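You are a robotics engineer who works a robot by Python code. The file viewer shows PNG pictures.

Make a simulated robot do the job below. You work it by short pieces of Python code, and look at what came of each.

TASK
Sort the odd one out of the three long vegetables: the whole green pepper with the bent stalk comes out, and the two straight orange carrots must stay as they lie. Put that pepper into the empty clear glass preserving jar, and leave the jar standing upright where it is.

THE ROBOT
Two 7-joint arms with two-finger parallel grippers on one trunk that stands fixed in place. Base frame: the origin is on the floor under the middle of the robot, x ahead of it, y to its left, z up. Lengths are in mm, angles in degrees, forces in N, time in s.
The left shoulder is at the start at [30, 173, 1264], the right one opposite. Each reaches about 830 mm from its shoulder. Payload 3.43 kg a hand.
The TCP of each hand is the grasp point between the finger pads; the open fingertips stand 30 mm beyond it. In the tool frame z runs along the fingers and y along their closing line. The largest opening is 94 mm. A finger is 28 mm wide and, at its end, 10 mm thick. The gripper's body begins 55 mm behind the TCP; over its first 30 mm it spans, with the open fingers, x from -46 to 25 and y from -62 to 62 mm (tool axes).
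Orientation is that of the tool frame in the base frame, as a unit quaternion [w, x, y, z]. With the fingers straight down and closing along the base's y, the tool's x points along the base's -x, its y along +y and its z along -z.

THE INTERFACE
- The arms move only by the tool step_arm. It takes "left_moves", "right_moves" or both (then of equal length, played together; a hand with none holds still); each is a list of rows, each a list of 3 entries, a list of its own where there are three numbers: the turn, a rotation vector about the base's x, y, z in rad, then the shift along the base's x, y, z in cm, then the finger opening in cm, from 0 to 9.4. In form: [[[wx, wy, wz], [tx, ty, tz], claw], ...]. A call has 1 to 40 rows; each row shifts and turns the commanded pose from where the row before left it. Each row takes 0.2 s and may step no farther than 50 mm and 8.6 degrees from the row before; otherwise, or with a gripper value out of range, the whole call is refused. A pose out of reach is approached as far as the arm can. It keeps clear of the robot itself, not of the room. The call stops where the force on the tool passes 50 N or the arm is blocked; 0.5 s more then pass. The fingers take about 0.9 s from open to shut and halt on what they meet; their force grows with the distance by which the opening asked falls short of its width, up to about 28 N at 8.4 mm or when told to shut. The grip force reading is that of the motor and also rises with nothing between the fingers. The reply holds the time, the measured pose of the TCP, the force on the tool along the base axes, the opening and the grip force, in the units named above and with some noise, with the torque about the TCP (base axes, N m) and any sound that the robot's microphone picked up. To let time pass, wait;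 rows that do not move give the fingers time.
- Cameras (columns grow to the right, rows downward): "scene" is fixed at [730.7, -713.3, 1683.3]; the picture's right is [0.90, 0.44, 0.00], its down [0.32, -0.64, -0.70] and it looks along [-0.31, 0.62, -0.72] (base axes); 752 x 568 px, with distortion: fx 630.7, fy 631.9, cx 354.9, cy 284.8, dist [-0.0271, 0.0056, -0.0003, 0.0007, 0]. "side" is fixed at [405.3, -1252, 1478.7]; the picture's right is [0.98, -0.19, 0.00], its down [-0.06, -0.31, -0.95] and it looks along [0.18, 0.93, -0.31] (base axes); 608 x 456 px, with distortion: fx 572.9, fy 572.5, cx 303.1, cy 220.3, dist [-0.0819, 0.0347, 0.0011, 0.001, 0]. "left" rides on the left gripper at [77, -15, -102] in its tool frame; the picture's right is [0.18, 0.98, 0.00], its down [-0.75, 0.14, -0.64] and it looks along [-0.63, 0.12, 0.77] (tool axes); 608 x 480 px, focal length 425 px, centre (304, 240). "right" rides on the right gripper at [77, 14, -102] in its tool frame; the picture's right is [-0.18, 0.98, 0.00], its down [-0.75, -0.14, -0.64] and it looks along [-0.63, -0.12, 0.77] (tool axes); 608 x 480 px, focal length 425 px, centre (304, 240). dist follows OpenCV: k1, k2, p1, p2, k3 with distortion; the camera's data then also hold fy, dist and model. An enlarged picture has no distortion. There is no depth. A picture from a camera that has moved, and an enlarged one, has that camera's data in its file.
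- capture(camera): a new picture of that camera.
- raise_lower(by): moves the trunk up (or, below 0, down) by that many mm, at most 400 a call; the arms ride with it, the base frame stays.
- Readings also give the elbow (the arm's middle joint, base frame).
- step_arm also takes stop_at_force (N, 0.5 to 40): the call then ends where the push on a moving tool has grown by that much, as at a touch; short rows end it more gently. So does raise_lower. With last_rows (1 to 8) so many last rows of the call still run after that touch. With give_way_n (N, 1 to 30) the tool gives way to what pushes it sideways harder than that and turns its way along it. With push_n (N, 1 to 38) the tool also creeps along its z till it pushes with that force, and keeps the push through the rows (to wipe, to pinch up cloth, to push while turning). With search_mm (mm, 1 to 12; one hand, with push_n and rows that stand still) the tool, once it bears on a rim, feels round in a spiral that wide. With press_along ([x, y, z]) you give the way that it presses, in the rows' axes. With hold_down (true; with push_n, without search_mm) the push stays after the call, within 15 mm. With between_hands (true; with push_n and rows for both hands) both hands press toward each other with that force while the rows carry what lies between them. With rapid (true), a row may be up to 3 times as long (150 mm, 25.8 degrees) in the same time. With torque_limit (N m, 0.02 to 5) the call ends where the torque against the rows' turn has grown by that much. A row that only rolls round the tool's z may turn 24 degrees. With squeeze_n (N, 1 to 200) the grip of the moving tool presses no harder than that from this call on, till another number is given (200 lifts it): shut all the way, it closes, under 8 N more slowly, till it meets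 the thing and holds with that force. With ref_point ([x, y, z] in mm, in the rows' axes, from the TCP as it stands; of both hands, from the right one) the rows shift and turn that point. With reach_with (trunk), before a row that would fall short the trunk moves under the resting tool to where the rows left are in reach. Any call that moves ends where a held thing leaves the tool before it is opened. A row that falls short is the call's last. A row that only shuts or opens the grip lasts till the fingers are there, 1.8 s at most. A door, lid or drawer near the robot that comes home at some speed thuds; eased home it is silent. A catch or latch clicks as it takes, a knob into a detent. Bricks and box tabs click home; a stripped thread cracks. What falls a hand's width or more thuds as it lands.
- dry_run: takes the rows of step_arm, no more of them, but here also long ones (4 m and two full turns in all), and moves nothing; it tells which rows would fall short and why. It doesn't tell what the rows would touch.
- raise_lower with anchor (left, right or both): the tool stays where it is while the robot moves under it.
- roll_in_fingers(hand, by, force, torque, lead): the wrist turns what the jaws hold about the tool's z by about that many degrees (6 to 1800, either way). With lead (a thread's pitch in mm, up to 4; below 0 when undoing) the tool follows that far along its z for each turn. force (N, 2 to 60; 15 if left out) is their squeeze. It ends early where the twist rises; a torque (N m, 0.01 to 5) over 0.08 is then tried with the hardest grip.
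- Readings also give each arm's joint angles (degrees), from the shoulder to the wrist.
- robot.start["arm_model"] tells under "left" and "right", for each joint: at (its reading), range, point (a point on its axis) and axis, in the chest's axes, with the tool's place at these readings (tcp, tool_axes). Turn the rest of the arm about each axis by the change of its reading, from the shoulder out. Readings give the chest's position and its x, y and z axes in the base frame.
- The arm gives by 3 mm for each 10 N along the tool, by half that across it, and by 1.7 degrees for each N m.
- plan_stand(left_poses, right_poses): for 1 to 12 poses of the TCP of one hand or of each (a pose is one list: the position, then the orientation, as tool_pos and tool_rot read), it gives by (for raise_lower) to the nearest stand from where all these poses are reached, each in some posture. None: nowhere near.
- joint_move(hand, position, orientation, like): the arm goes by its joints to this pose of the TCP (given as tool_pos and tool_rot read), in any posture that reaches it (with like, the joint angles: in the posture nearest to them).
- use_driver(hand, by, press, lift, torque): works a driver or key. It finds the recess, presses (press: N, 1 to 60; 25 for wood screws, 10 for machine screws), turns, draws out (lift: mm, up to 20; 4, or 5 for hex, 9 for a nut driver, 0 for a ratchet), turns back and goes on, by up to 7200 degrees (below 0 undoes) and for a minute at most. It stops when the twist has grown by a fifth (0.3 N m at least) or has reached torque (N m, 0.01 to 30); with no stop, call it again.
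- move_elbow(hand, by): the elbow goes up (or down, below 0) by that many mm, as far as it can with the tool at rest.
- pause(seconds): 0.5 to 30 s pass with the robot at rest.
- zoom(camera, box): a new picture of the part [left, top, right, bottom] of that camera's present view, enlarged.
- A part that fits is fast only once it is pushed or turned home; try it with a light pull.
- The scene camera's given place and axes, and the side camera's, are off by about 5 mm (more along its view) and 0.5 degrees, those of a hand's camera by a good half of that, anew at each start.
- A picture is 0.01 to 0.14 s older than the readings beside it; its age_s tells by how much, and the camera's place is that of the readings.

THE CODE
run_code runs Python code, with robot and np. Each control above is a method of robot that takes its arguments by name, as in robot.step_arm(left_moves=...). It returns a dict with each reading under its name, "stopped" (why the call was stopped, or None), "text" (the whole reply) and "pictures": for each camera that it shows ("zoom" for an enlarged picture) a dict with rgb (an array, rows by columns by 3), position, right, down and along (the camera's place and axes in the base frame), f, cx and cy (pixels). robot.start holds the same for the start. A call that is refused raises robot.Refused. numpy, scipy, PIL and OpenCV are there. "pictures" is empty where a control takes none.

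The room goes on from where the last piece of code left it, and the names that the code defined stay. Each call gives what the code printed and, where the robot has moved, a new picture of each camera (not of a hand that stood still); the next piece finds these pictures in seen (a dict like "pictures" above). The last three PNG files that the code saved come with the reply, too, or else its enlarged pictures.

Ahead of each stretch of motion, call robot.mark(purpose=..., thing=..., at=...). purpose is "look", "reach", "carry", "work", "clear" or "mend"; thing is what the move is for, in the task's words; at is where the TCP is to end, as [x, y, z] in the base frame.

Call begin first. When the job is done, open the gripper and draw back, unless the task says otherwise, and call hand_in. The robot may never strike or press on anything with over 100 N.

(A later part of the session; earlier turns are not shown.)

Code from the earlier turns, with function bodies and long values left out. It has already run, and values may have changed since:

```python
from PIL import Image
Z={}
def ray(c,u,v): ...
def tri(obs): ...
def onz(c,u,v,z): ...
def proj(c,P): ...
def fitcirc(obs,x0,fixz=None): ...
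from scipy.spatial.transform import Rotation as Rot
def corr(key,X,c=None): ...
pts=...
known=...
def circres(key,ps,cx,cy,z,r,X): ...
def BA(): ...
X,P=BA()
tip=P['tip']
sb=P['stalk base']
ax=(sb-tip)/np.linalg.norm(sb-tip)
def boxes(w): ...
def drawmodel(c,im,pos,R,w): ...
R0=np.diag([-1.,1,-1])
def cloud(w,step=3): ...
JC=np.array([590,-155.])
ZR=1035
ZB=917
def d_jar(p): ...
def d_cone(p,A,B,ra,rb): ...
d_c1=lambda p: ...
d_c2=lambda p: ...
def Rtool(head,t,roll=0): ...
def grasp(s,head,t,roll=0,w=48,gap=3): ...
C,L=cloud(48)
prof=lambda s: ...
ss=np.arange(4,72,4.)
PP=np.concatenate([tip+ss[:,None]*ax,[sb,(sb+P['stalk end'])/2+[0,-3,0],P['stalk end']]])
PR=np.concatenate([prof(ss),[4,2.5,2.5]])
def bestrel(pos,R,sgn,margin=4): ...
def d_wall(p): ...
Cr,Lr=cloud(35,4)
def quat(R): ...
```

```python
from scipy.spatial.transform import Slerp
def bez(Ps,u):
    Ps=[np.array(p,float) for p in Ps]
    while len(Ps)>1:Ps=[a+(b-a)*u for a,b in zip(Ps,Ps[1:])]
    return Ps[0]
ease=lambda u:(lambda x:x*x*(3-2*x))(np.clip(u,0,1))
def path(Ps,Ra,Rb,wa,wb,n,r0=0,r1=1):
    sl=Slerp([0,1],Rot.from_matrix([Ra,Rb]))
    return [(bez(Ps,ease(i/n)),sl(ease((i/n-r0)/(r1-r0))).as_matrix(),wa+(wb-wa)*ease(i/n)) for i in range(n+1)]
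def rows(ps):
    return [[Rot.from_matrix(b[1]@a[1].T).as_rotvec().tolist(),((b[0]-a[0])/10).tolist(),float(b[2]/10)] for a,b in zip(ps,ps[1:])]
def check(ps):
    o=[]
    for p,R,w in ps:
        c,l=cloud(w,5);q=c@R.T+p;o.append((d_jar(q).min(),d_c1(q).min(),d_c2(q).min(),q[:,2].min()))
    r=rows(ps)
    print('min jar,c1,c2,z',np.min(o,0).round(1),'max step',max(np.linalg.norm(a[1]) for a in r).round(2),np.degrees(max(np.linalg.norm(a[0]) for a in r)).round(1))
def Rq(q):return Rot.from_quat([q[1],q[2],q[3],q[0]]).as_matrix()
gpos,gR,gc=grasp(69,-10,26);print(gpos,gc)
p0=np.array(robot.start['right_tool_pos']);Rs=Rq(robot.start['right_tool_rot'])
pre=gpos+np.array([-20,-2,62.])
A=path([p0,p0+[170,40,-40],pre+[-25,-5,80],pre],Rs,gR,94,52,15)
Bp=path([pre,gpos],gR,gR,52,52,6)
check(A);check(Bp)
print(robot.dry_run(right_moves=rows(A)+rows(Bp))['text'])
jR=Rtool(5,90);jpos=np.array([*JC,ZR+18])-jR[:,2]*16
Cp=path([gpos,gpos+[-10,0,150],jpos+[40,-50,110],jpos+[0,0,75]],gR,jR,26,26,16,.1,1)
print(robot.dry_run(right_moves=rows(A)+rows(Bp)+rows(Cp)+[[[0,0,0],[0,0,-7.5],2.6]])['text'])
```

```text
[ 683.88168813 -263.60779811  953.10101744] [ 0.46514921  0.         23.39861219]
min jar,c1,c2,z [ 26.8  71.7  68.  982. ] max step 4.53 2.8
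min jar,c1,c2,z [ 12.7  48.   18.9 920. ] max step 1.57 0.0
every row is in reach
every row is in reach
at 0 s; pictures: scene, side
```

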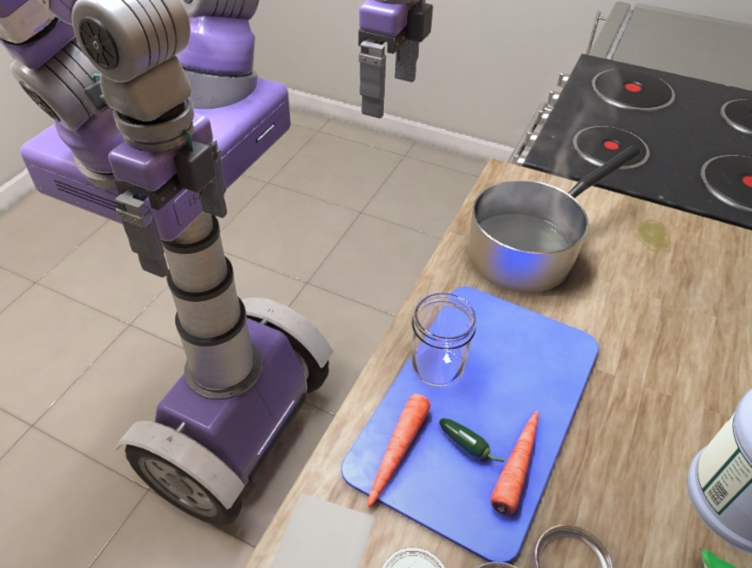

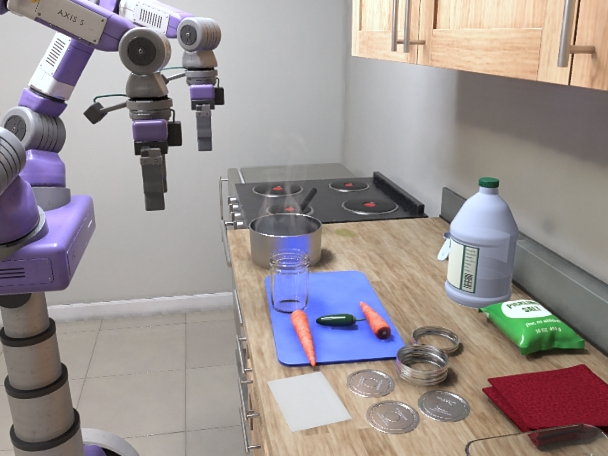

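```python
robot.mark(purpose='reach',thing='green pepper',at=gpos.round(1).tolist())
r=robot.step_arm(right_moves=rows(A));print(r['text'])
cur=A[-1]
Z['s6']=robot.zoom(camera='scene',box=[380,330,590,520])['pictures']['zoom']
Z['d6']=robot.zoom(camera='side',box=[235,220,415,355])['pictures']['zoom']
Z['r6']=robot.capture(camera='right')['pictures']['right']
```

```text
t: 3.5
left_tool_pos: [429.4, -5.0, 1275.7]
left_tool_rot: [0.0, 0.001, 1.0, 0.0]
left_force: [-0.2, 0.5, 0.7]
left_torque: [0.0, 0.02, -0.01]
left_gripper_width: 94.2
left_finger_force: 0.1
left_joint angles: [-30.6, 29.9, 0.9, 90.1, -18.4, 71.7, 38.9]
left_elbow: [193.9, 171.0, 1543.6]
right_tool_pos: [665.3, -264.9, 1015.3]
right_tool_rot: [0.223, 0.087, 0.971, -0.018]
right_force: [-0.1, 1.6, -0.9]
right_torque: [0.0, -0.01, -0.02]
right_gripper_width: 52.8
right_finger_force: 0.1
right_joint angles: [5.7, 61.5, -7.5, 67.1, -29.7, 24.8, 22.2]
right_elbow: [330.6, -249.2, 1363.9]
right joints allow a turn about the tool's z of: [200.0, -210.0]
trunk travel left (down, up): [-380.0, 30.0]
chest position: [-1.0, 0.6, 1263.4]
chest axes: [[1.0, 0.0, 0.0], [0.0, 1.0, 0.0], [0.0, 0.0, 1.0]]
at 4 s; pictures: scene, right, side, 025_zoom.png, 026_zoom.png
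```

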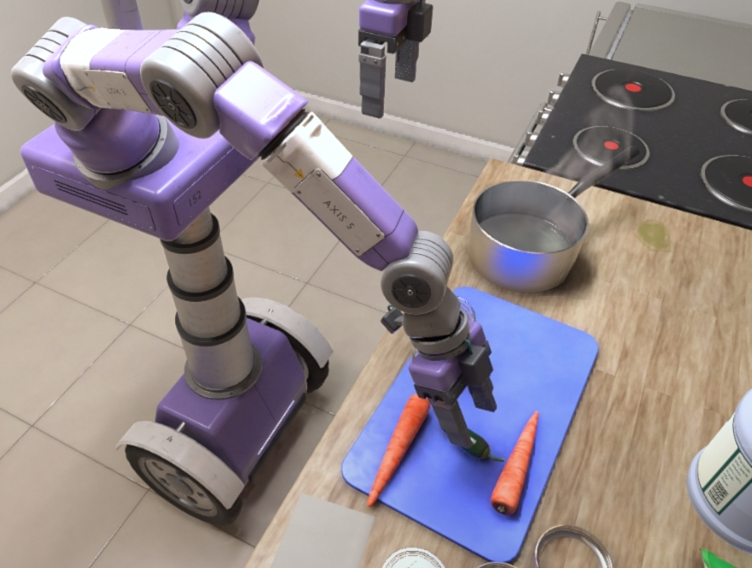

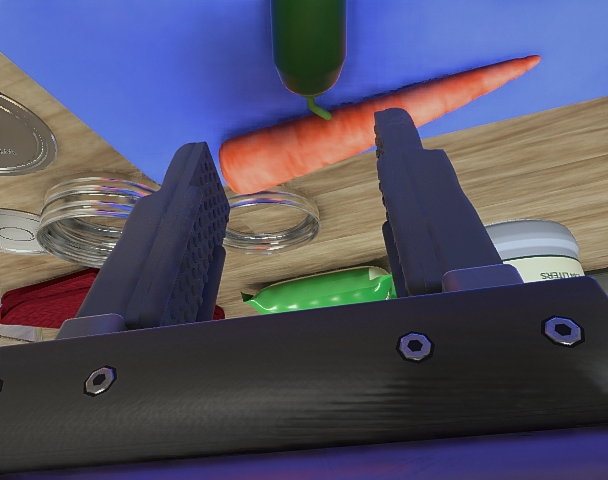

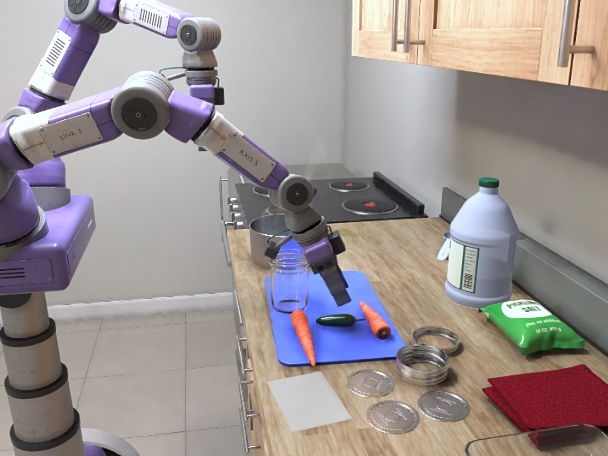

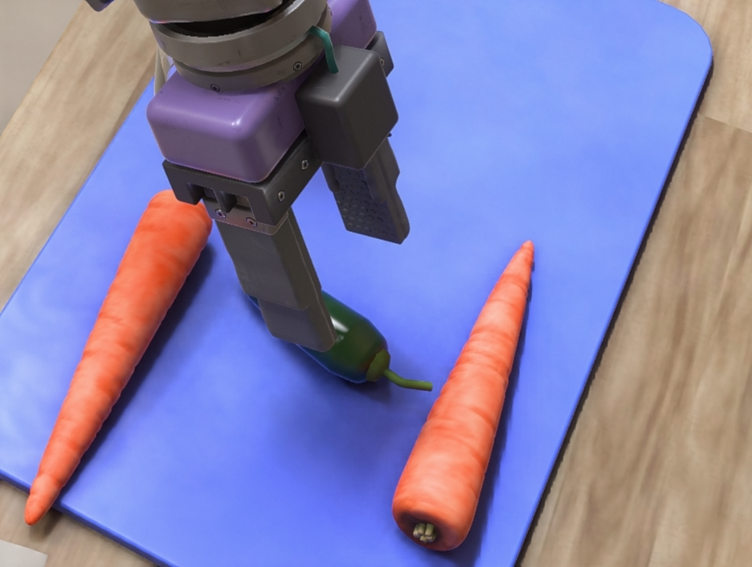

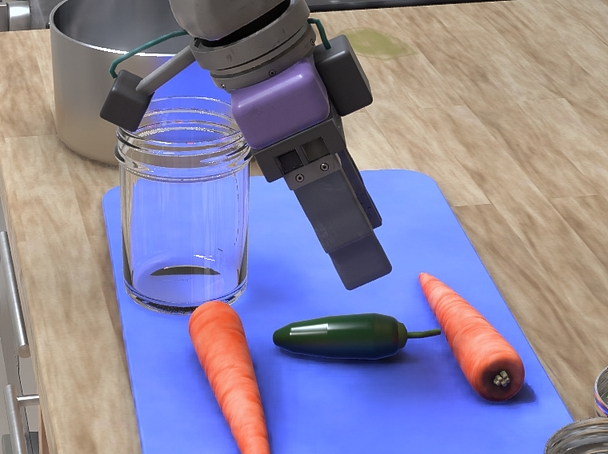

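```python
pm=np.array(r['right_tool_pos']);Rm=Rq(r['right_tool_rot']);w=52.8
T=lambda v:(pm+Rm@np.array(v,float)).tolist()
new=[('s6',346,230,T([14,w/2,30])),('s6',401,244,T([-14,w/2,30])),('s6',271,335,T([14,-w/2-10,30])),('s6',328,352,T([-14,-w/2-10,30])),
('d6',347,292,T([14,-w/2-10,30])),('d6',393,272,T([-14,-w/2-10,30]))]
for k,u,v,Pk in new:print(k,(proj(corr(k,X),np.array(Pk))[0]-[u,v]).round(1))
for n,uv in(('stalk end',(329,117)),('stalk base',(310,96)),('c2tip',(539,59))):
    print(n,(proj(corr('r6',X),P[n])[0]-uv).round(1))
known+=new
pts['stalk end'].append(('r6',329,117));pts['c2tip'].append(('r6',539,59))
X,P=BA()
c=corr('r6',X)
for v,(u1,u2) in((10,(271,346)),(40,(273,347)),(60,(276,345))):
    a=onz(c,u1,v,931);b=onz(c,u2,v,931);print((a+b)/2,np.linalg.norm(a-b))
print(tip+ax*np.array([[40],[50],[60],[69]]))
Image.fromarray(drawmodel(corr('d6',X),Z['d6']['rgb'],gpos,gR,52)).save('a.png')
Image.fromarray(drawmodel(corr('s1',X),Z['s1']['rgb'],gpos,gR,52)).save('b.png')
```

```text
s6 [ 2.1 -3.7]
s6 [ 3.2 -3.3]
s6 [ 3.6 -5.4]
s6 [ 3.3 -4.7]
d6 [ 1.4 -1.4]
d6 [ 0.2 -1. ]
stalk end [ 0.6 -0.1]
stalk base [ 0.2 -2.2]
c2tip [0.3 0.5]
[[-0.67  0.7   2.51 -0.35 -0.06 -0.31]
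 [ 0.32  2.03 -1.06  0.26  0.09 -0.09]
 [ 2.11  1.36  6.42 -0.1  -0.04 -0.09]
 [ 0.65 -0.75  0.42  0.04  0.07  0.03]]
jar [ 590.2 -153.9 1034.9   40.7  920.6   39.  1013.1   43.4] [0.4 0.9 0.8 0.2 1.1 0.3 1.1 0.5]
rms 0.5012898887282626 2.1389016444111664
stalk end [ 726.4 -264.8  932. ] [0.8 1.  1.2]
stalk base [ 705.9 -267.9  933.5] [0.8 1.2 1.4]
tip [ 629.1 -241.9  924.7] [0.8 1.3 1.4]
c2tip [ 745.2 -163.7  919.4] [0.9 1.3 1.3]
c2stalk [ 742.8 -332.7  934.5] [0.9 1.1 1.4]
c1tip [ 592.8 -394.8  919.9] [0.8 1.  1.4]
c1stalk [ 593.3 -222.7  933. ] [1.5 1.2 2.4]
card1 [ 505.6 -413.9  909.9] [0.6 0.9 1.1]
card2 [ 604.  -400.2  910.7] [0.6 0.9 1.2]
card3 [ 622.8 -539.   911. ] [0.8 1.  1.3]
lid1 [ 679.3 -451.3  910.5] [0.8 0.9 1.3]
lid2 [ 686.3 -546.5  911. ] [0.9 0.9 1.3]
[ 668.1 -255.4  931. ] 27.863237428554488
[ 680.75 -259.15  931.  ] 29.597635040658265
[ 690.25 -262.2   931.  ] 29.14052161509814
[[ 666.26086688 -256.05315324  928.81253194]
 [ 675.67829611 -259.24736171  929.86565062]
 [ 685.09572534 -262.44157018  930.91876931]
 [ 693.57141165 -265.3163578   931.86657612]]
at 4 s; pictures: a.png, b.png
```

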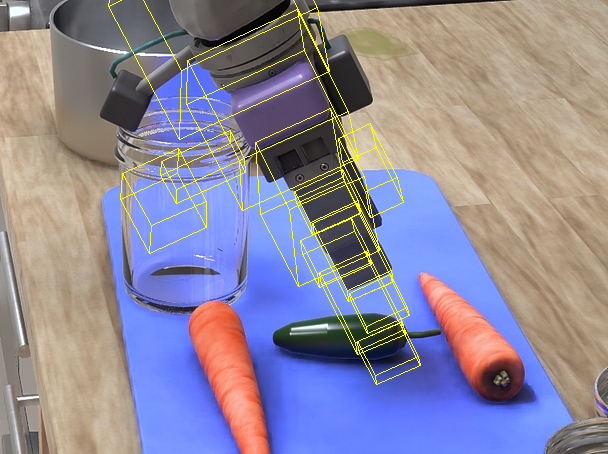

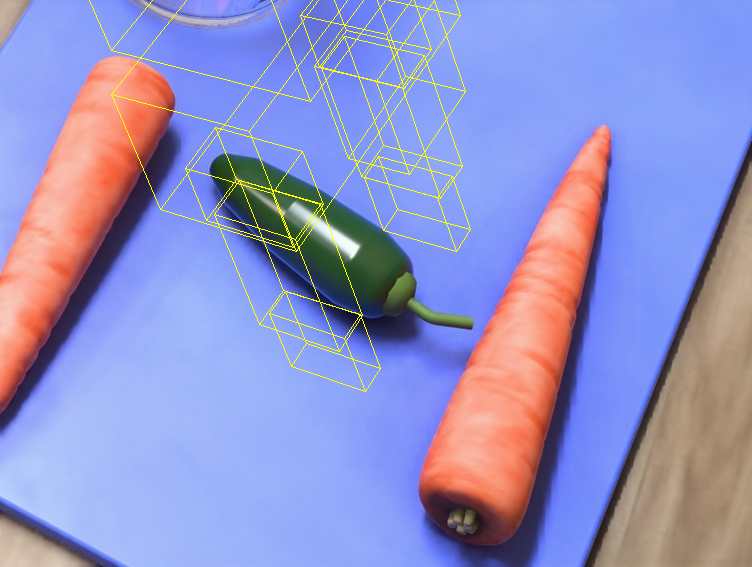

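```python
g2=gpos+np.array([-2,1.2,-0.3])
Bp=path([cur[0],cur[0]+[14,2,-30],g2],gR,gR,52,52,7);check(Bp)
r=robot.step_arm(right_moves=rows(Bp));cur=Bp[-1]
print(r['stopped'],r['right_tool_pos'],r['right_force'])
if r['stopped'] is None and np.linalg.norm(r['right_force'])<4:
    r=robot.step_arm(right_moves=[[[0,0,0],[0,0,0],0]],squeeze_n=14);print(r['text'])
Z['s7']=robot.zoom(camera='scene',box=[380,330,590,520])['pictures']['zoom']
Z['d7']=robot.zoom(camera='side',box=[235,220,415,355])['pictures']['zoom']
```

```text
min jar,c1,c2,z [ 11.8  48.7  20.9 919.7] max step 1.38 0.0
None [683.2, -261.5, 954.1] [0.3, 0.5, 0.2]
t: 7.0
left_tool_pos: [429.4, -4.9, 1275.7]
left_tool_rot: [0.0, 0.001, 1.0, 0.0]
left_force: [0.6, -0.1, -0.2]
left_mean force: [0.1, -0.18, 0.0]
left_torque: [-0.01, -0.03, 0.0]
left_gripper_width: 94.2
left_finger_force: 0.1
left_joint angles: [-30.6, 29.9, 0.9, 90.1, -18.4, 71.7, 38.9]
left_elbow: [193.9, 171.0, 1543.6]
right_tool_pos: [683.2, -261.5, 954.1]
right_tool_rot: [0.223, 0.087, 0.971, -0.019]
right_force: [-0.1, -0.3, 0.6]
right_mean force: [0.06, -0.03, 0.08]
right_torque: [-0.01, 0.01, 0.01]
right_gripper_width: 29.6
right_finger_force: 12.3
right_joint angles: [8.2, 73.2, -6.5, 54.6, -29.0, 25.2, 20.5]
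right_elbow: [345.0, -238.9, 1303.3]
right joints allow a turn about the tool's z of: [200.0, -210.0]
trunk travel left (down, up): [-380.0, 30.0]
chest position: [-1.0, 0.6, 1263.3]
chest axes: [[1.0, 0.0, 0.0], [0.0, 1.0, 0.0], [0.0, 0.0, 1.0]]
at 7 s; pictures: scene, right, side, 031_zoom.png, 032_zoom.png
```

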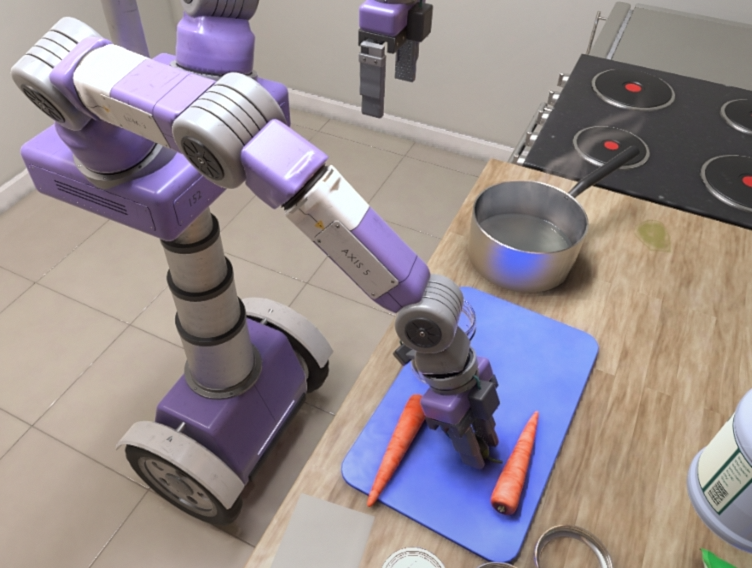

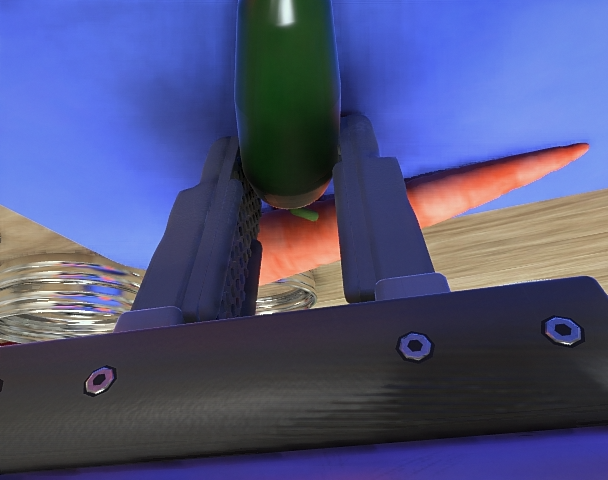

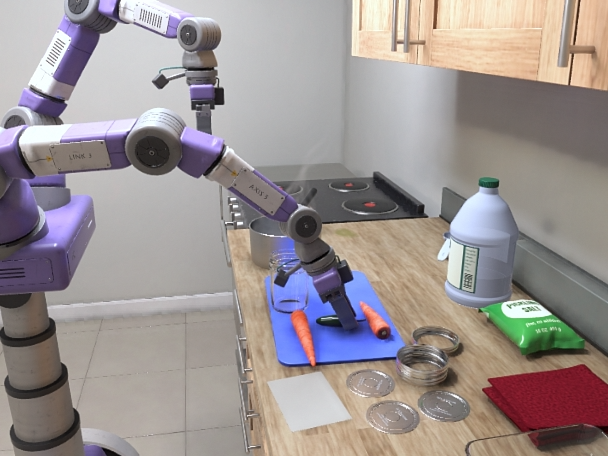

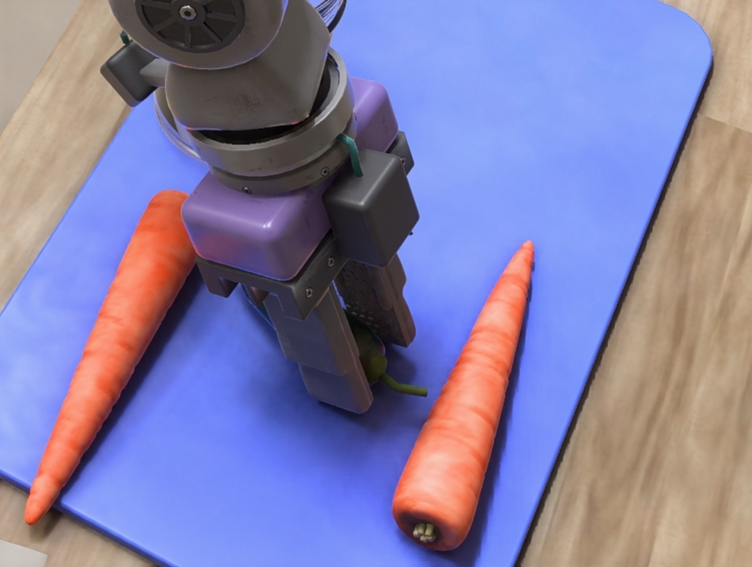

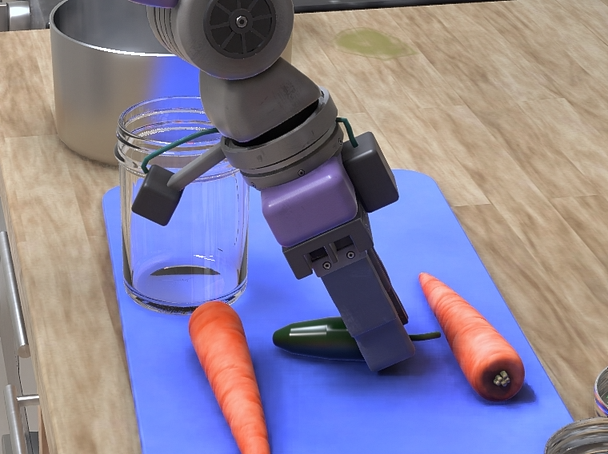

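```python
JC=X[24:26].copy();ZR=1035
pm=np.array(r['right_tool_pos']);Rm=Rq(r['right_tool_rot'])
PL=(PP+[0.5,1,0]-pm)@Rm;print(PL[[0,-3,-1]].round(1))
jR=Rtool(5,88)
mid=(PL[0]+PL[-1])/2
jpos=np.array([*(JC-(jR@mid)[:2]),ZR+19]);print(jpos,(PL@jR.T+jpos)[[0,-3,-1]].round(1))
hov=jpos+[0,0,72]
Cp=path([cur[0],cur[0]+[-5,-3,140],hov+[55,-65,35],hov],gR,jR,0,0,20,.15,1)
ck=[(p,R,30) for p,R,w in Cp];check(ck)
for p,R,w in ck:
    c_,l=cloud(w,5);q=PL@R.T+p
    print(p.round(0),d_jar(c_@R.T+p).min().round(0),(d_jar(q)-PR).min().round(0),(d_c1(q)-PR).min().round(0),(d_c2(q)-PR).min().round(0))
print(robot.dry_run(right_moves=rows(Cp)+[[[0,0,0],[0,0,-7.5],0]])['text'])
```

```text
[[ 60.1   8.7   3.2]
 [-12.1  -2.7  29.1]
 [-29.    4.1  39.1]]
[ 570.27833526 -162.08930725 1054.        ] [[ 570.6 -153.3  993.8]
 [ 599.9 -162.2 1065.1]
 [ 609.8 -154.5 1081.7]]
min jar,c1,c2,z [ 12.6  48.7  21.4 919.7] max step 2.11 5.6
[ 682. -262.  953.] 13.0 50.0 16.0 2.0
[ 682. -262.  956.] 13.0 50.0 16.0 3.0
[ 681. -263.  964.] 13.0 50.0 15.0 7.0
[ 680. -263.  978.] 13.0 49.0 16.0 17.0
[ 679. -262.  994.] 14.0 48.0 24.0 32.0
[ 676. -261. 1013.] 22.0 47.0 35.0 51.0
[ 673. -259. 1033.] 33.0 45.0 49.0 74.0
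[ 668. -255. 1053.] 44.0 41.0 64.0 94.0
[ 661. -251. 1073.] 55.0 36.0 78.0 115.0
[ 654. -245. 1090.] 58.0 32.0 91.0 135.0
[ 645. -238. 1105.] 63.0 31.0 102.0 154.0
[ 635. -229. 1117.] 65.0 32.0 111.0 170.0
[ 625. -220. 1126.] 69.0 33.0 118.0 184.0
[ 615. -210. 1132.] 72.0 35.0 123.0 195.0
[ 605. -200. 1135.] 71.0 36.0 127.0 203.0
[ 596. -191. 1135.] 70.0 35.0 130.0 208.0
[ 587. -181. 1134.] 69.0 33.0 131.0 212.0
[ 580. -174. 1131.] 69.0 30.0 133.0 214.0
[ 575. -167. 1129.] 70.0 28.0 134.0 215.0
[ 571. -163. 1127.] 70.0 26.0 134.0 216.0
[ 570. -162. 1126.] 70.0 25.0 134.0 216.0
every row is in reach
at 7 s; pictures: scene, side
```

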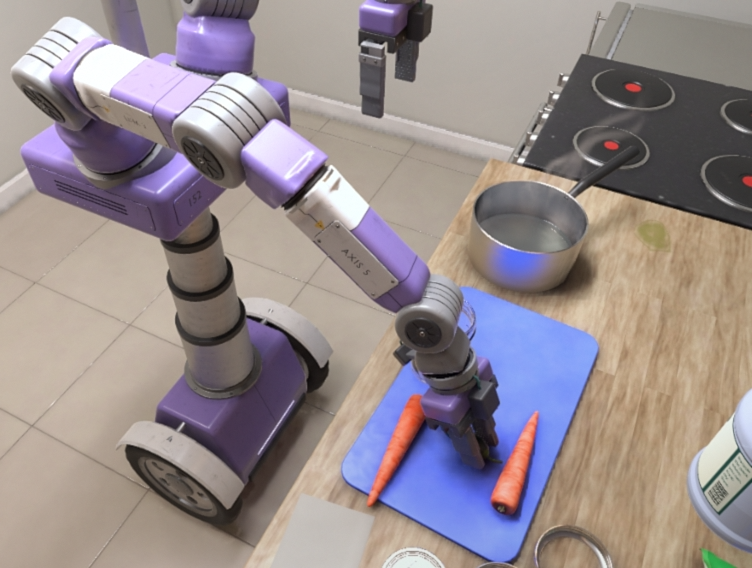

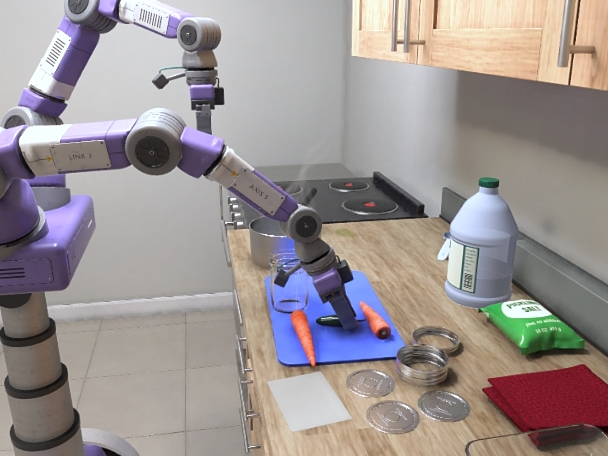

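```python
robot.mark(purpose='carry',thing='green pepper',at=jpos.round(1).tolist())
hov=jpos+[2,1,68]
Cp=path([cur[0],cur[0]+[-6,-3,140],hov+[55,-65,37],hov],gR,jR,0,0,17,.15,1);check([(p,R,30) for p,R,w in Cp])
r=robot.step_arm(right_moves=rows(Cp));print(r['text']);cur=Cp[-1]
Z['s8']=robot.zoom(camera='scene',box=[340,210,550,400])['pictures']['zoom']
Z['d8']=robot.zoom(camera='side',box=[200,185,380,320])['pictures']['zoom']
Z['r8']=robot.capture(camera='right')['pictures']['right']
```

```text
min jar,c1,c2,z [ 12.6  48.7  21.4 919.7] max step 2.45 6.6
t: 10.7
left_tool_pos: [429.5, -4.9, 1275.6]
left_tool_rot: [0.0, 0.001, 1.0, 0.0]
left_force: [-0.2, -0.2, -0.2]
left_torque: [-0.05, -0.02, 0.0]
left_gripper_width: 94.2
left_finger_force: 0.0
left_joint angles: [-30.6, 29.9, 0.9, 90.2, -18.4, 71.6, 38.9]
left_elbow: [193.9, 171.0, 1543.6]
right_tool_pos: [573.7, -159.1, 1123.0]
right_tool_rot: [0.692, -0.031, 0.72, 0.032]
right_force: [1.2, 0.6, 0.0]
right_torque: [-0.01, 0.02, -0.04]
right_gripper_width: 29.6
right_finger_force: 12.1
right_joint angles: [-29.2, 65.2, -42.9, 121.9, 0.6, -84.1, 18.5]
right_elbow: [308.3, -92.0, 1411.7]
right joints allow a turn about the tool's z of: [290.0, 0.0]
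trunk travel left (down, up): [-380.0, 30.0]
chest position: [-0.9, 0.5, 1263.4]
chest axes: [[1.0, 0.0, -0.0001], [0.0, 1.0, 0.0], [0.0001, 0.0, 1.0]]
at 11 s; pictures: scene, right, side, 037_zoom.png, 038_zoom.png
```

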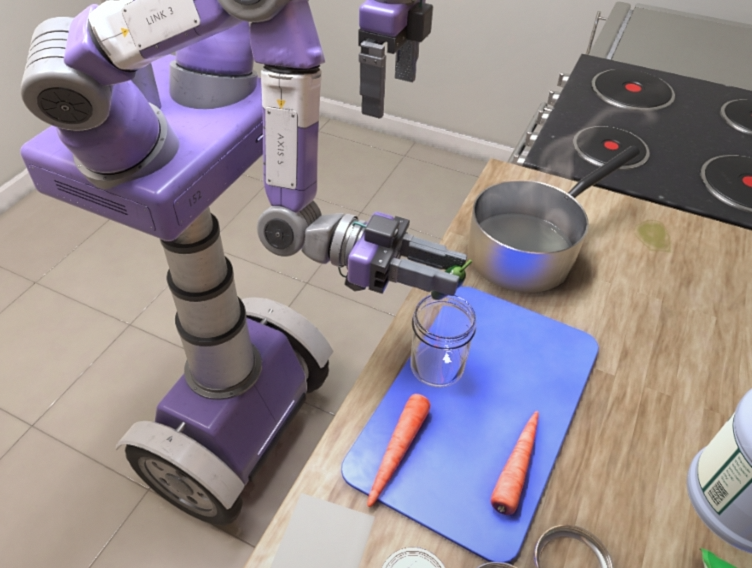

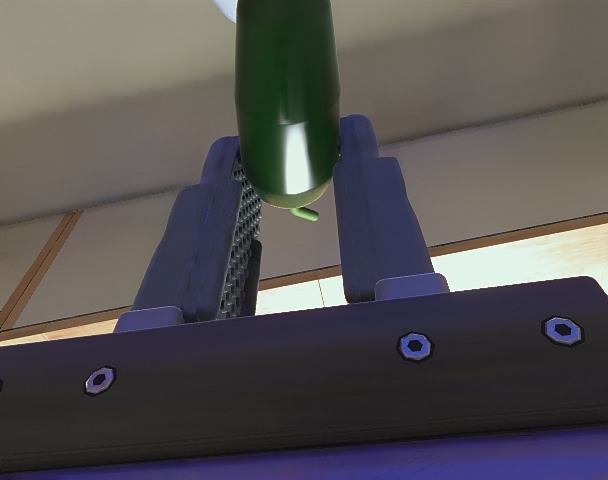

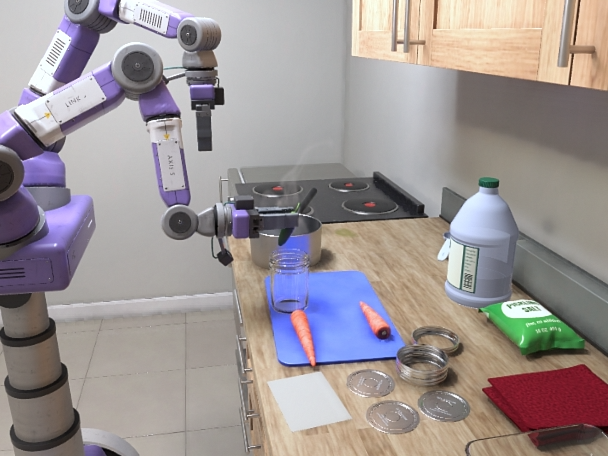

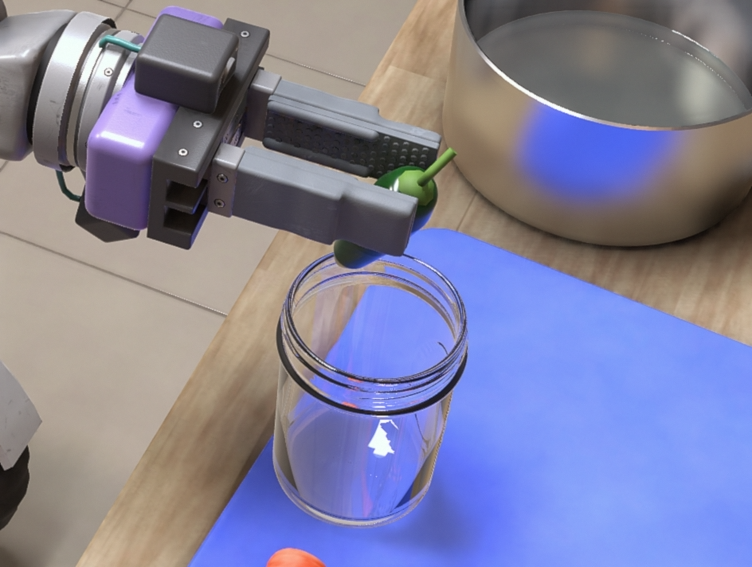

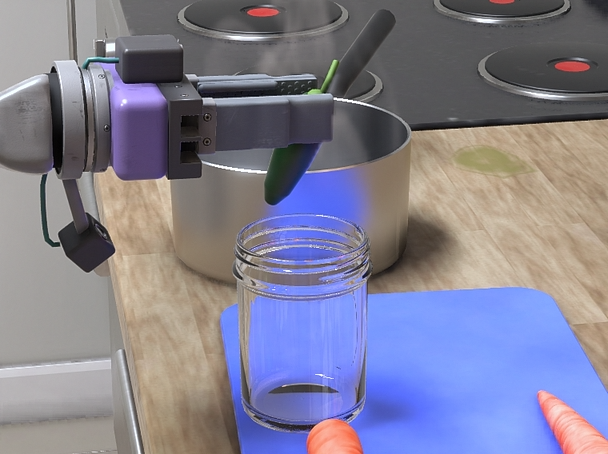

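```python
pm=np.array(r['right_tool_pos']);Rm=Rq(r['right_tool_rot'])
print('model',(PL@Rm.T+pm)[[0,-3,-1]].round(1),'cmd err',pm-cur[0])
print('tip',tri([(corr('s8',X),342,260),(corr('d8',X),271,203)]),'stalk',tri([(corr('s8',X),451,153),(corr('d8',X),335,62)]))
w=29.6
for k,uv,v in(('s8',(404,256),[14,-w/2-10,30]),('d8',(333,142),[14,-w/2-10,30])):
    print(k,proj(corr(k,X),pm+Rm@np.array(v))[0]-uv)
for beta in(88,85,82):
  for z in(1054,1052,1050):
    R2=Rtool(5,beta);p=np.array([*(JC-(R2@mid)[:2]),z])+[3,2,0]
    q=PL@R2.T+p
    print(beta,p.round(1),[d_wall(cloud(w,2)[0]@R2.T+p).min().round(1) for w in(30,50)],(d_wall(q)-PR).min().round(1),q[[0,-1]].round(0).tolist(),(cloud(30)[0]@R2.T+p)[:,2].min().round())
```

```text
model [[ 573.7 -150.2 1062.8]
 [ 603.4 -159.2 1133.9]
 [ 613.4 -151.5 1150.5]] cmd err [1.42166474 1.98930725 1.        ]
tip (array([ 570.6, -152.4, 1059.2]), [0.2, 0.2]) stalk (array([ 610.7, -157.7, 1149.1]), [0.6, 0.6])
s8 [ 1.3431128  -1.50800474]
d8 [ 1.10065816 -2.20922731]
88 [ 573.3 -160.1 1054. ] [np.float64(3.9), np.float64(3.8)] 14.2 [[574.0, -151.0, 994.0], [613.0, -152.0, 1082.0]] 955.0
88 [ 573.3 -160.1 1052. ] [np.float64(1.9), np.float64(1.8)] 14.2 [[574.0, -151.0, 992.0], [613.0, -152.0, 1080.0]] 953.0
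88 [ 573.3 -160.1 1050. ] [np.float64(-0.1), np.float64(-0.2)] 14.2 [[574.0, -151.0, 990.0], [613.0, -152.0, 1078.0]] 951.0
85 [ 574.2 -160.  1054. ] [np.float64(3.7), np.float64(2.4)] 12.2 [[571.0, -152.0, 994.0], [615.0, -152.0, 1080.0]] 960.0
85 [ 574.2 -160.  1052. ] [np.float64(1.7), np.float64(0.4)] 12.2 [[571.0, -152.0, 992.0], [615.0, -152.0, 1078.0]] 958.0
85 [ 574.2 -160.  1050. ] [np.float64(-0.2), np.float64(-1.6)] 12.2 [[571.0, -152.0, 990.0], [615.0, -152.0, 1076.0]] 956.0
82 [ 575.1 -159.9 1054. ] [np.float64(3.5), np.float64(1.0)] 10.2 [[569.0, -152.0, 994.0], [617.0, -152.0, 1077.0]] 966.0
82 [ 575.1 -159.9 1052. ] [np.float64(1.6), np.float64(-1.0)] 10.2 [[569.0, -152.0, 992.0], [617.0, -152.0, 1075.0]] 964.0
82 [ 575.1 -159.9 1050. ] [np.float64(-0.2), np.float64(-2.2)] 10.2 [[569.0, -152.0, 990.0], [617.0, -152.0, 1073.0]] 962.0
at 11 s; pictures: none, as the robot has not moved
```

```python
tgt=np.array([574,-159.5,1053.0])
robot.mark(purpose='carry',thing='green pepper',at=tgt.tolist())
Dp=path([cur[0],cur[0]+tgt-pm],jR,jR,0,0,8)
r=robot.step_arm(right_moves=rows(Dp));cur=Dp[-1]
print(r['stopped'],r['right_tool_pos'],r['right_force'],r['right_gripper_width'])
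if r['stopped'] is None and np.linalg.norm(r['right_force'])<4 and np.linalg.norm(np.array(r['right_tool_pos'])-tgt)<4:
    robot.mark(purpose='clear',thing='green pepper',at=[490,-215,1150])
    r=robot.step_arm(right_moves=[[[0,0,0],[0,0,0],4.4]]);print(r['text']);cur=(cur[0],cur[1],44)
Z['s9']=robot.zoom(camera='scene',box=[340,230,550,420])['pictures']['zoom']
Z['d9']=robot.zoom(camera='side',box=[200,195,380,330])['pictures']['zoom']
```

```text
None [572.5, -160.2, 1052.2] [0.0, -0.6, -1.2] 29.6
t: 13.4
left_tool_pos: [429.4, -4.9, 1275.7]
left_tool_rot: [0.0, 0.0, 1.0, 0.0]
left_force: [-0.1, 0.6, -0.1]
left_mean force: [0.09, 0.11, -0.12]
left_torque: [-0.01, -0.04, 0.03]
left_gripper_width: 94.2
left_finger_force: 0.0
left_joint angles: [-30.5, 29.9, 0.9, 90.2, -18.4, 71.6, 38.9]
left_elbow: [193.9, 171.0, 1543.6]
right_tool_pos: [572.4, -160.2, 1052.2]
right_tool_rot: [0.693, -0.034, 0.719, 0.029]
right_force: [0.2, -0.3, -0.7]
right_mean force: [0.29, 0.1, -0.34]
right_torque: [0.0, 0.0, -0.03]
right_gripper_width: 44.7
right_finger_force: 0.0
right_joint angles: [-20.5, 74.8, -36.0, 114.4, 2.5, -89.6, 14.6]
right_elbow: [336.6, -105.5, 1349.0]
right joints allow a turn about the tool's z of: [280.0, -40.0]
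trunk travel left (down, up): [-380.0, 30.0]
chest position: [-1.0, 0.6, 1263.5]
chest axes: [[1.0, 0.0, 0.0], [0.0, 1.0, 0.0], [0.0, 0.0, 1.0]]
at 14 s; pictures: scene, right, side, 043_zoom.png, 044_zoom.png
```

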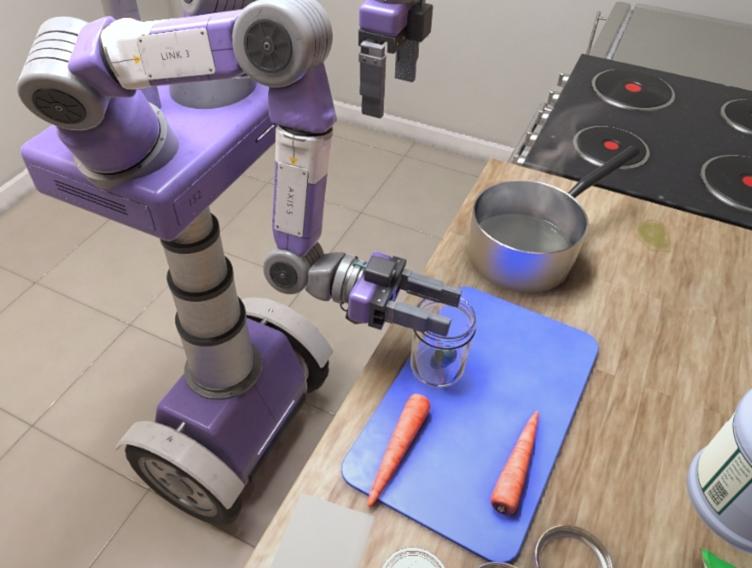

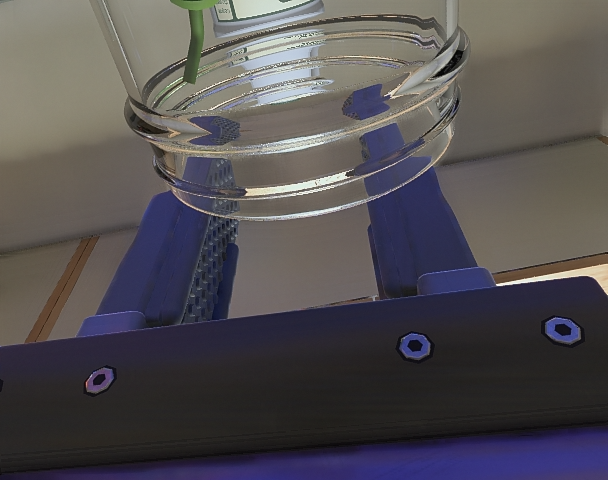

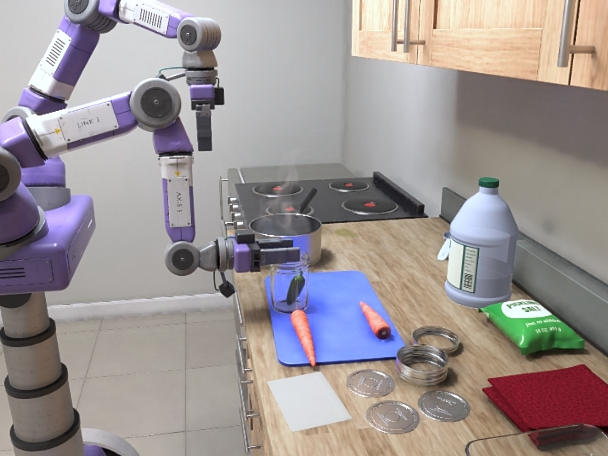

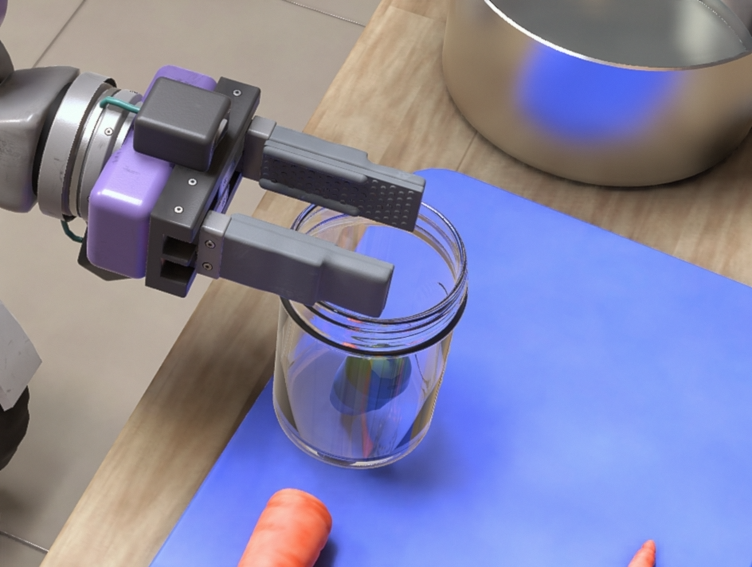

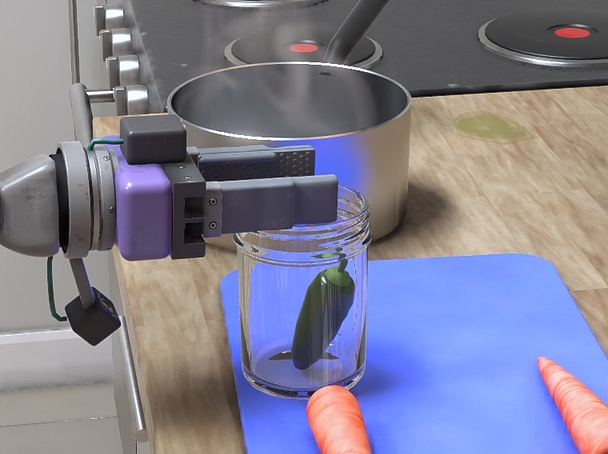

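```python
end=np.array([510,-270,1135.])
Ep=path([cur[0],cur[0]+[-8,-12,55],end],jR,Rtool(0,70),44,94,9,.2,1);check(Ep[1:])
d=robot.dry_run(right_moves=rows(Ep))['text'];print(d)
if 'every row is in reach' in d:
    robot.mark(purpose='clear',thing='glass preserving jar',at=end.tolist())
    r=robot.step_arm(right_moves=rows(Ep));print(r['text']);cur=Ep[-1]
    a=robot.zoom(camera='scene',box=[370,280,520,400]);b=robot.zoom(camera='side',box=[235,240,345,322]);c=robot.zoom(camera='scene',box=[400,380,560,520])
```

```text
min jar,c1,c2,z [  5.6  96.  175.6 956.9] max step 2.73 3.9
every row is in reach
t: 15.7
left_tool_pos: [429.3, -4.9, 1275.7]
left_tool_rot: [0.0, 0.001, 1.0, 0.0]
left_force: [0.2, 0.4, 0.7]
left_torque: [-0.02, 0.0, 0.0]
left_gripper_width: 94.2
left_finger_force: 0.0
left_joint angles: [-30.6, 29.9, 0.9, 90.1, -18.4, 71.7, 38.9]
left_elbow: [193.9, 171.0, 1543.6]
right_tool_pos: [509.6, -269.5, 1135.3]
right_tool_rot: [0.572, 0.0, 0.82, -0.001]
right_force: [0.7, 0.4, 0.3]
right_torque: [0.01, 0.0, 0.01]
right_gripper_width: 92.4
right_finger_force: 0.0
right_joint angles: [-25.3, 46.7, -53.9, 134.0, -21.0, -67.8, 19.6]
right_elbow: [268.5, -165.7, 1484.4]
right joints allow a turn about the tool's z of: [320.0, -60.0]
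trunk travel left (down, up): [-380.0, 30.0]
chest position: [-1.0, 0.7, 1263.3]
chest axes: [[1.0, 0.0, 0.0], [0.0, 1.0, -0.0001], [0.0, 0.0001, 1.0]]
at 16 s; pictures: scene, right, side, 048_zoom.png, 049_zoom.png, 050_zoom.png
```

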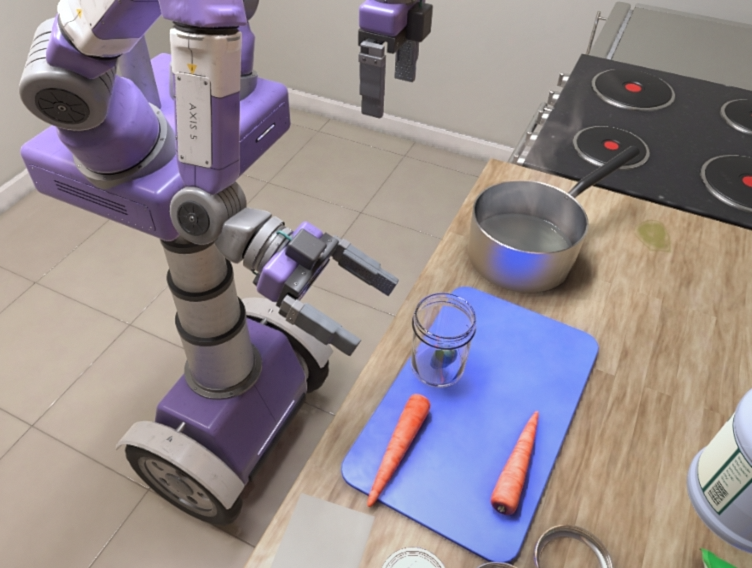

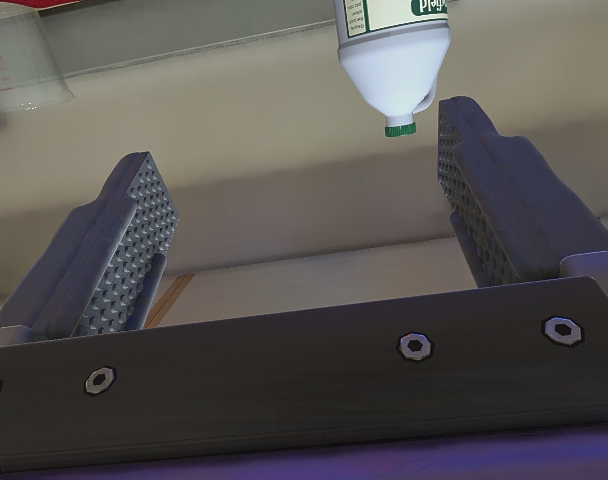

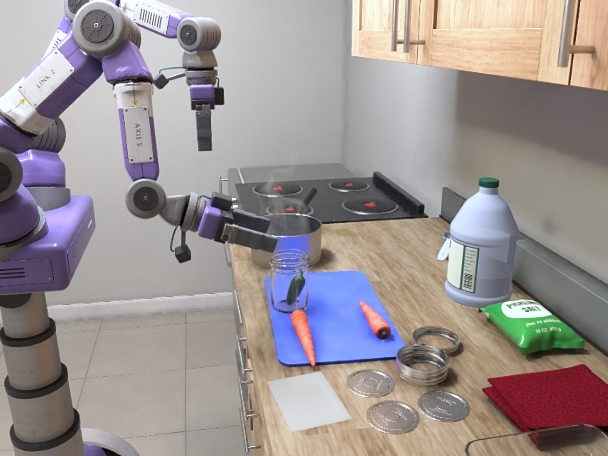

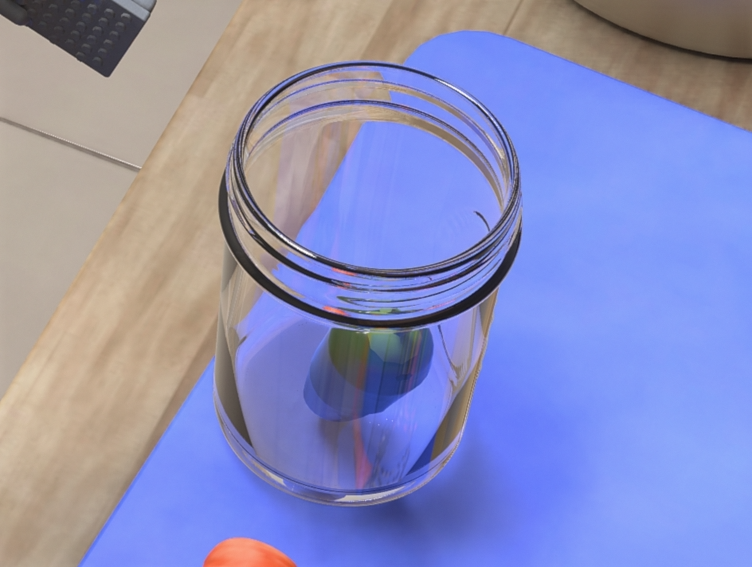

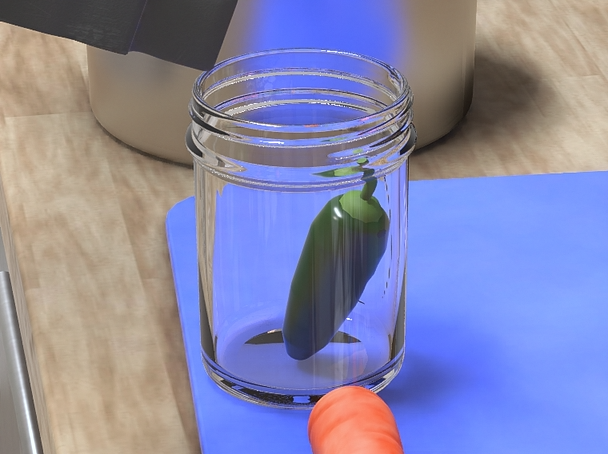

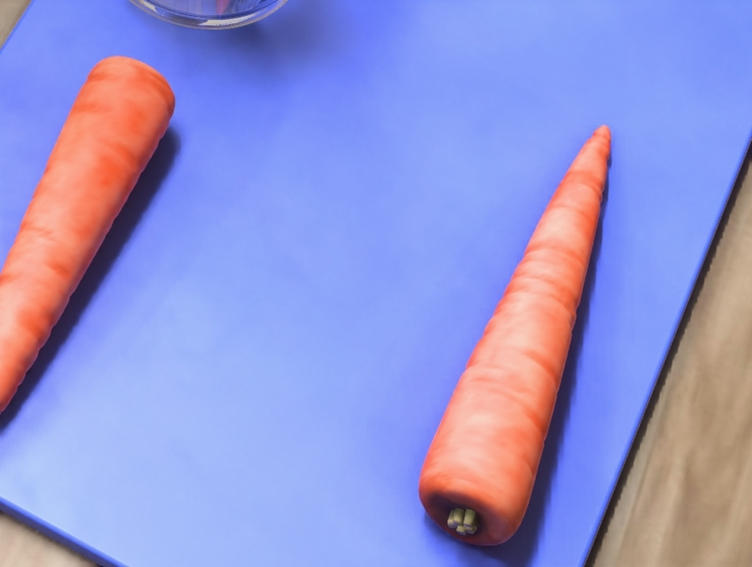

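Request:
hand_in()

```text
Handed in.
```

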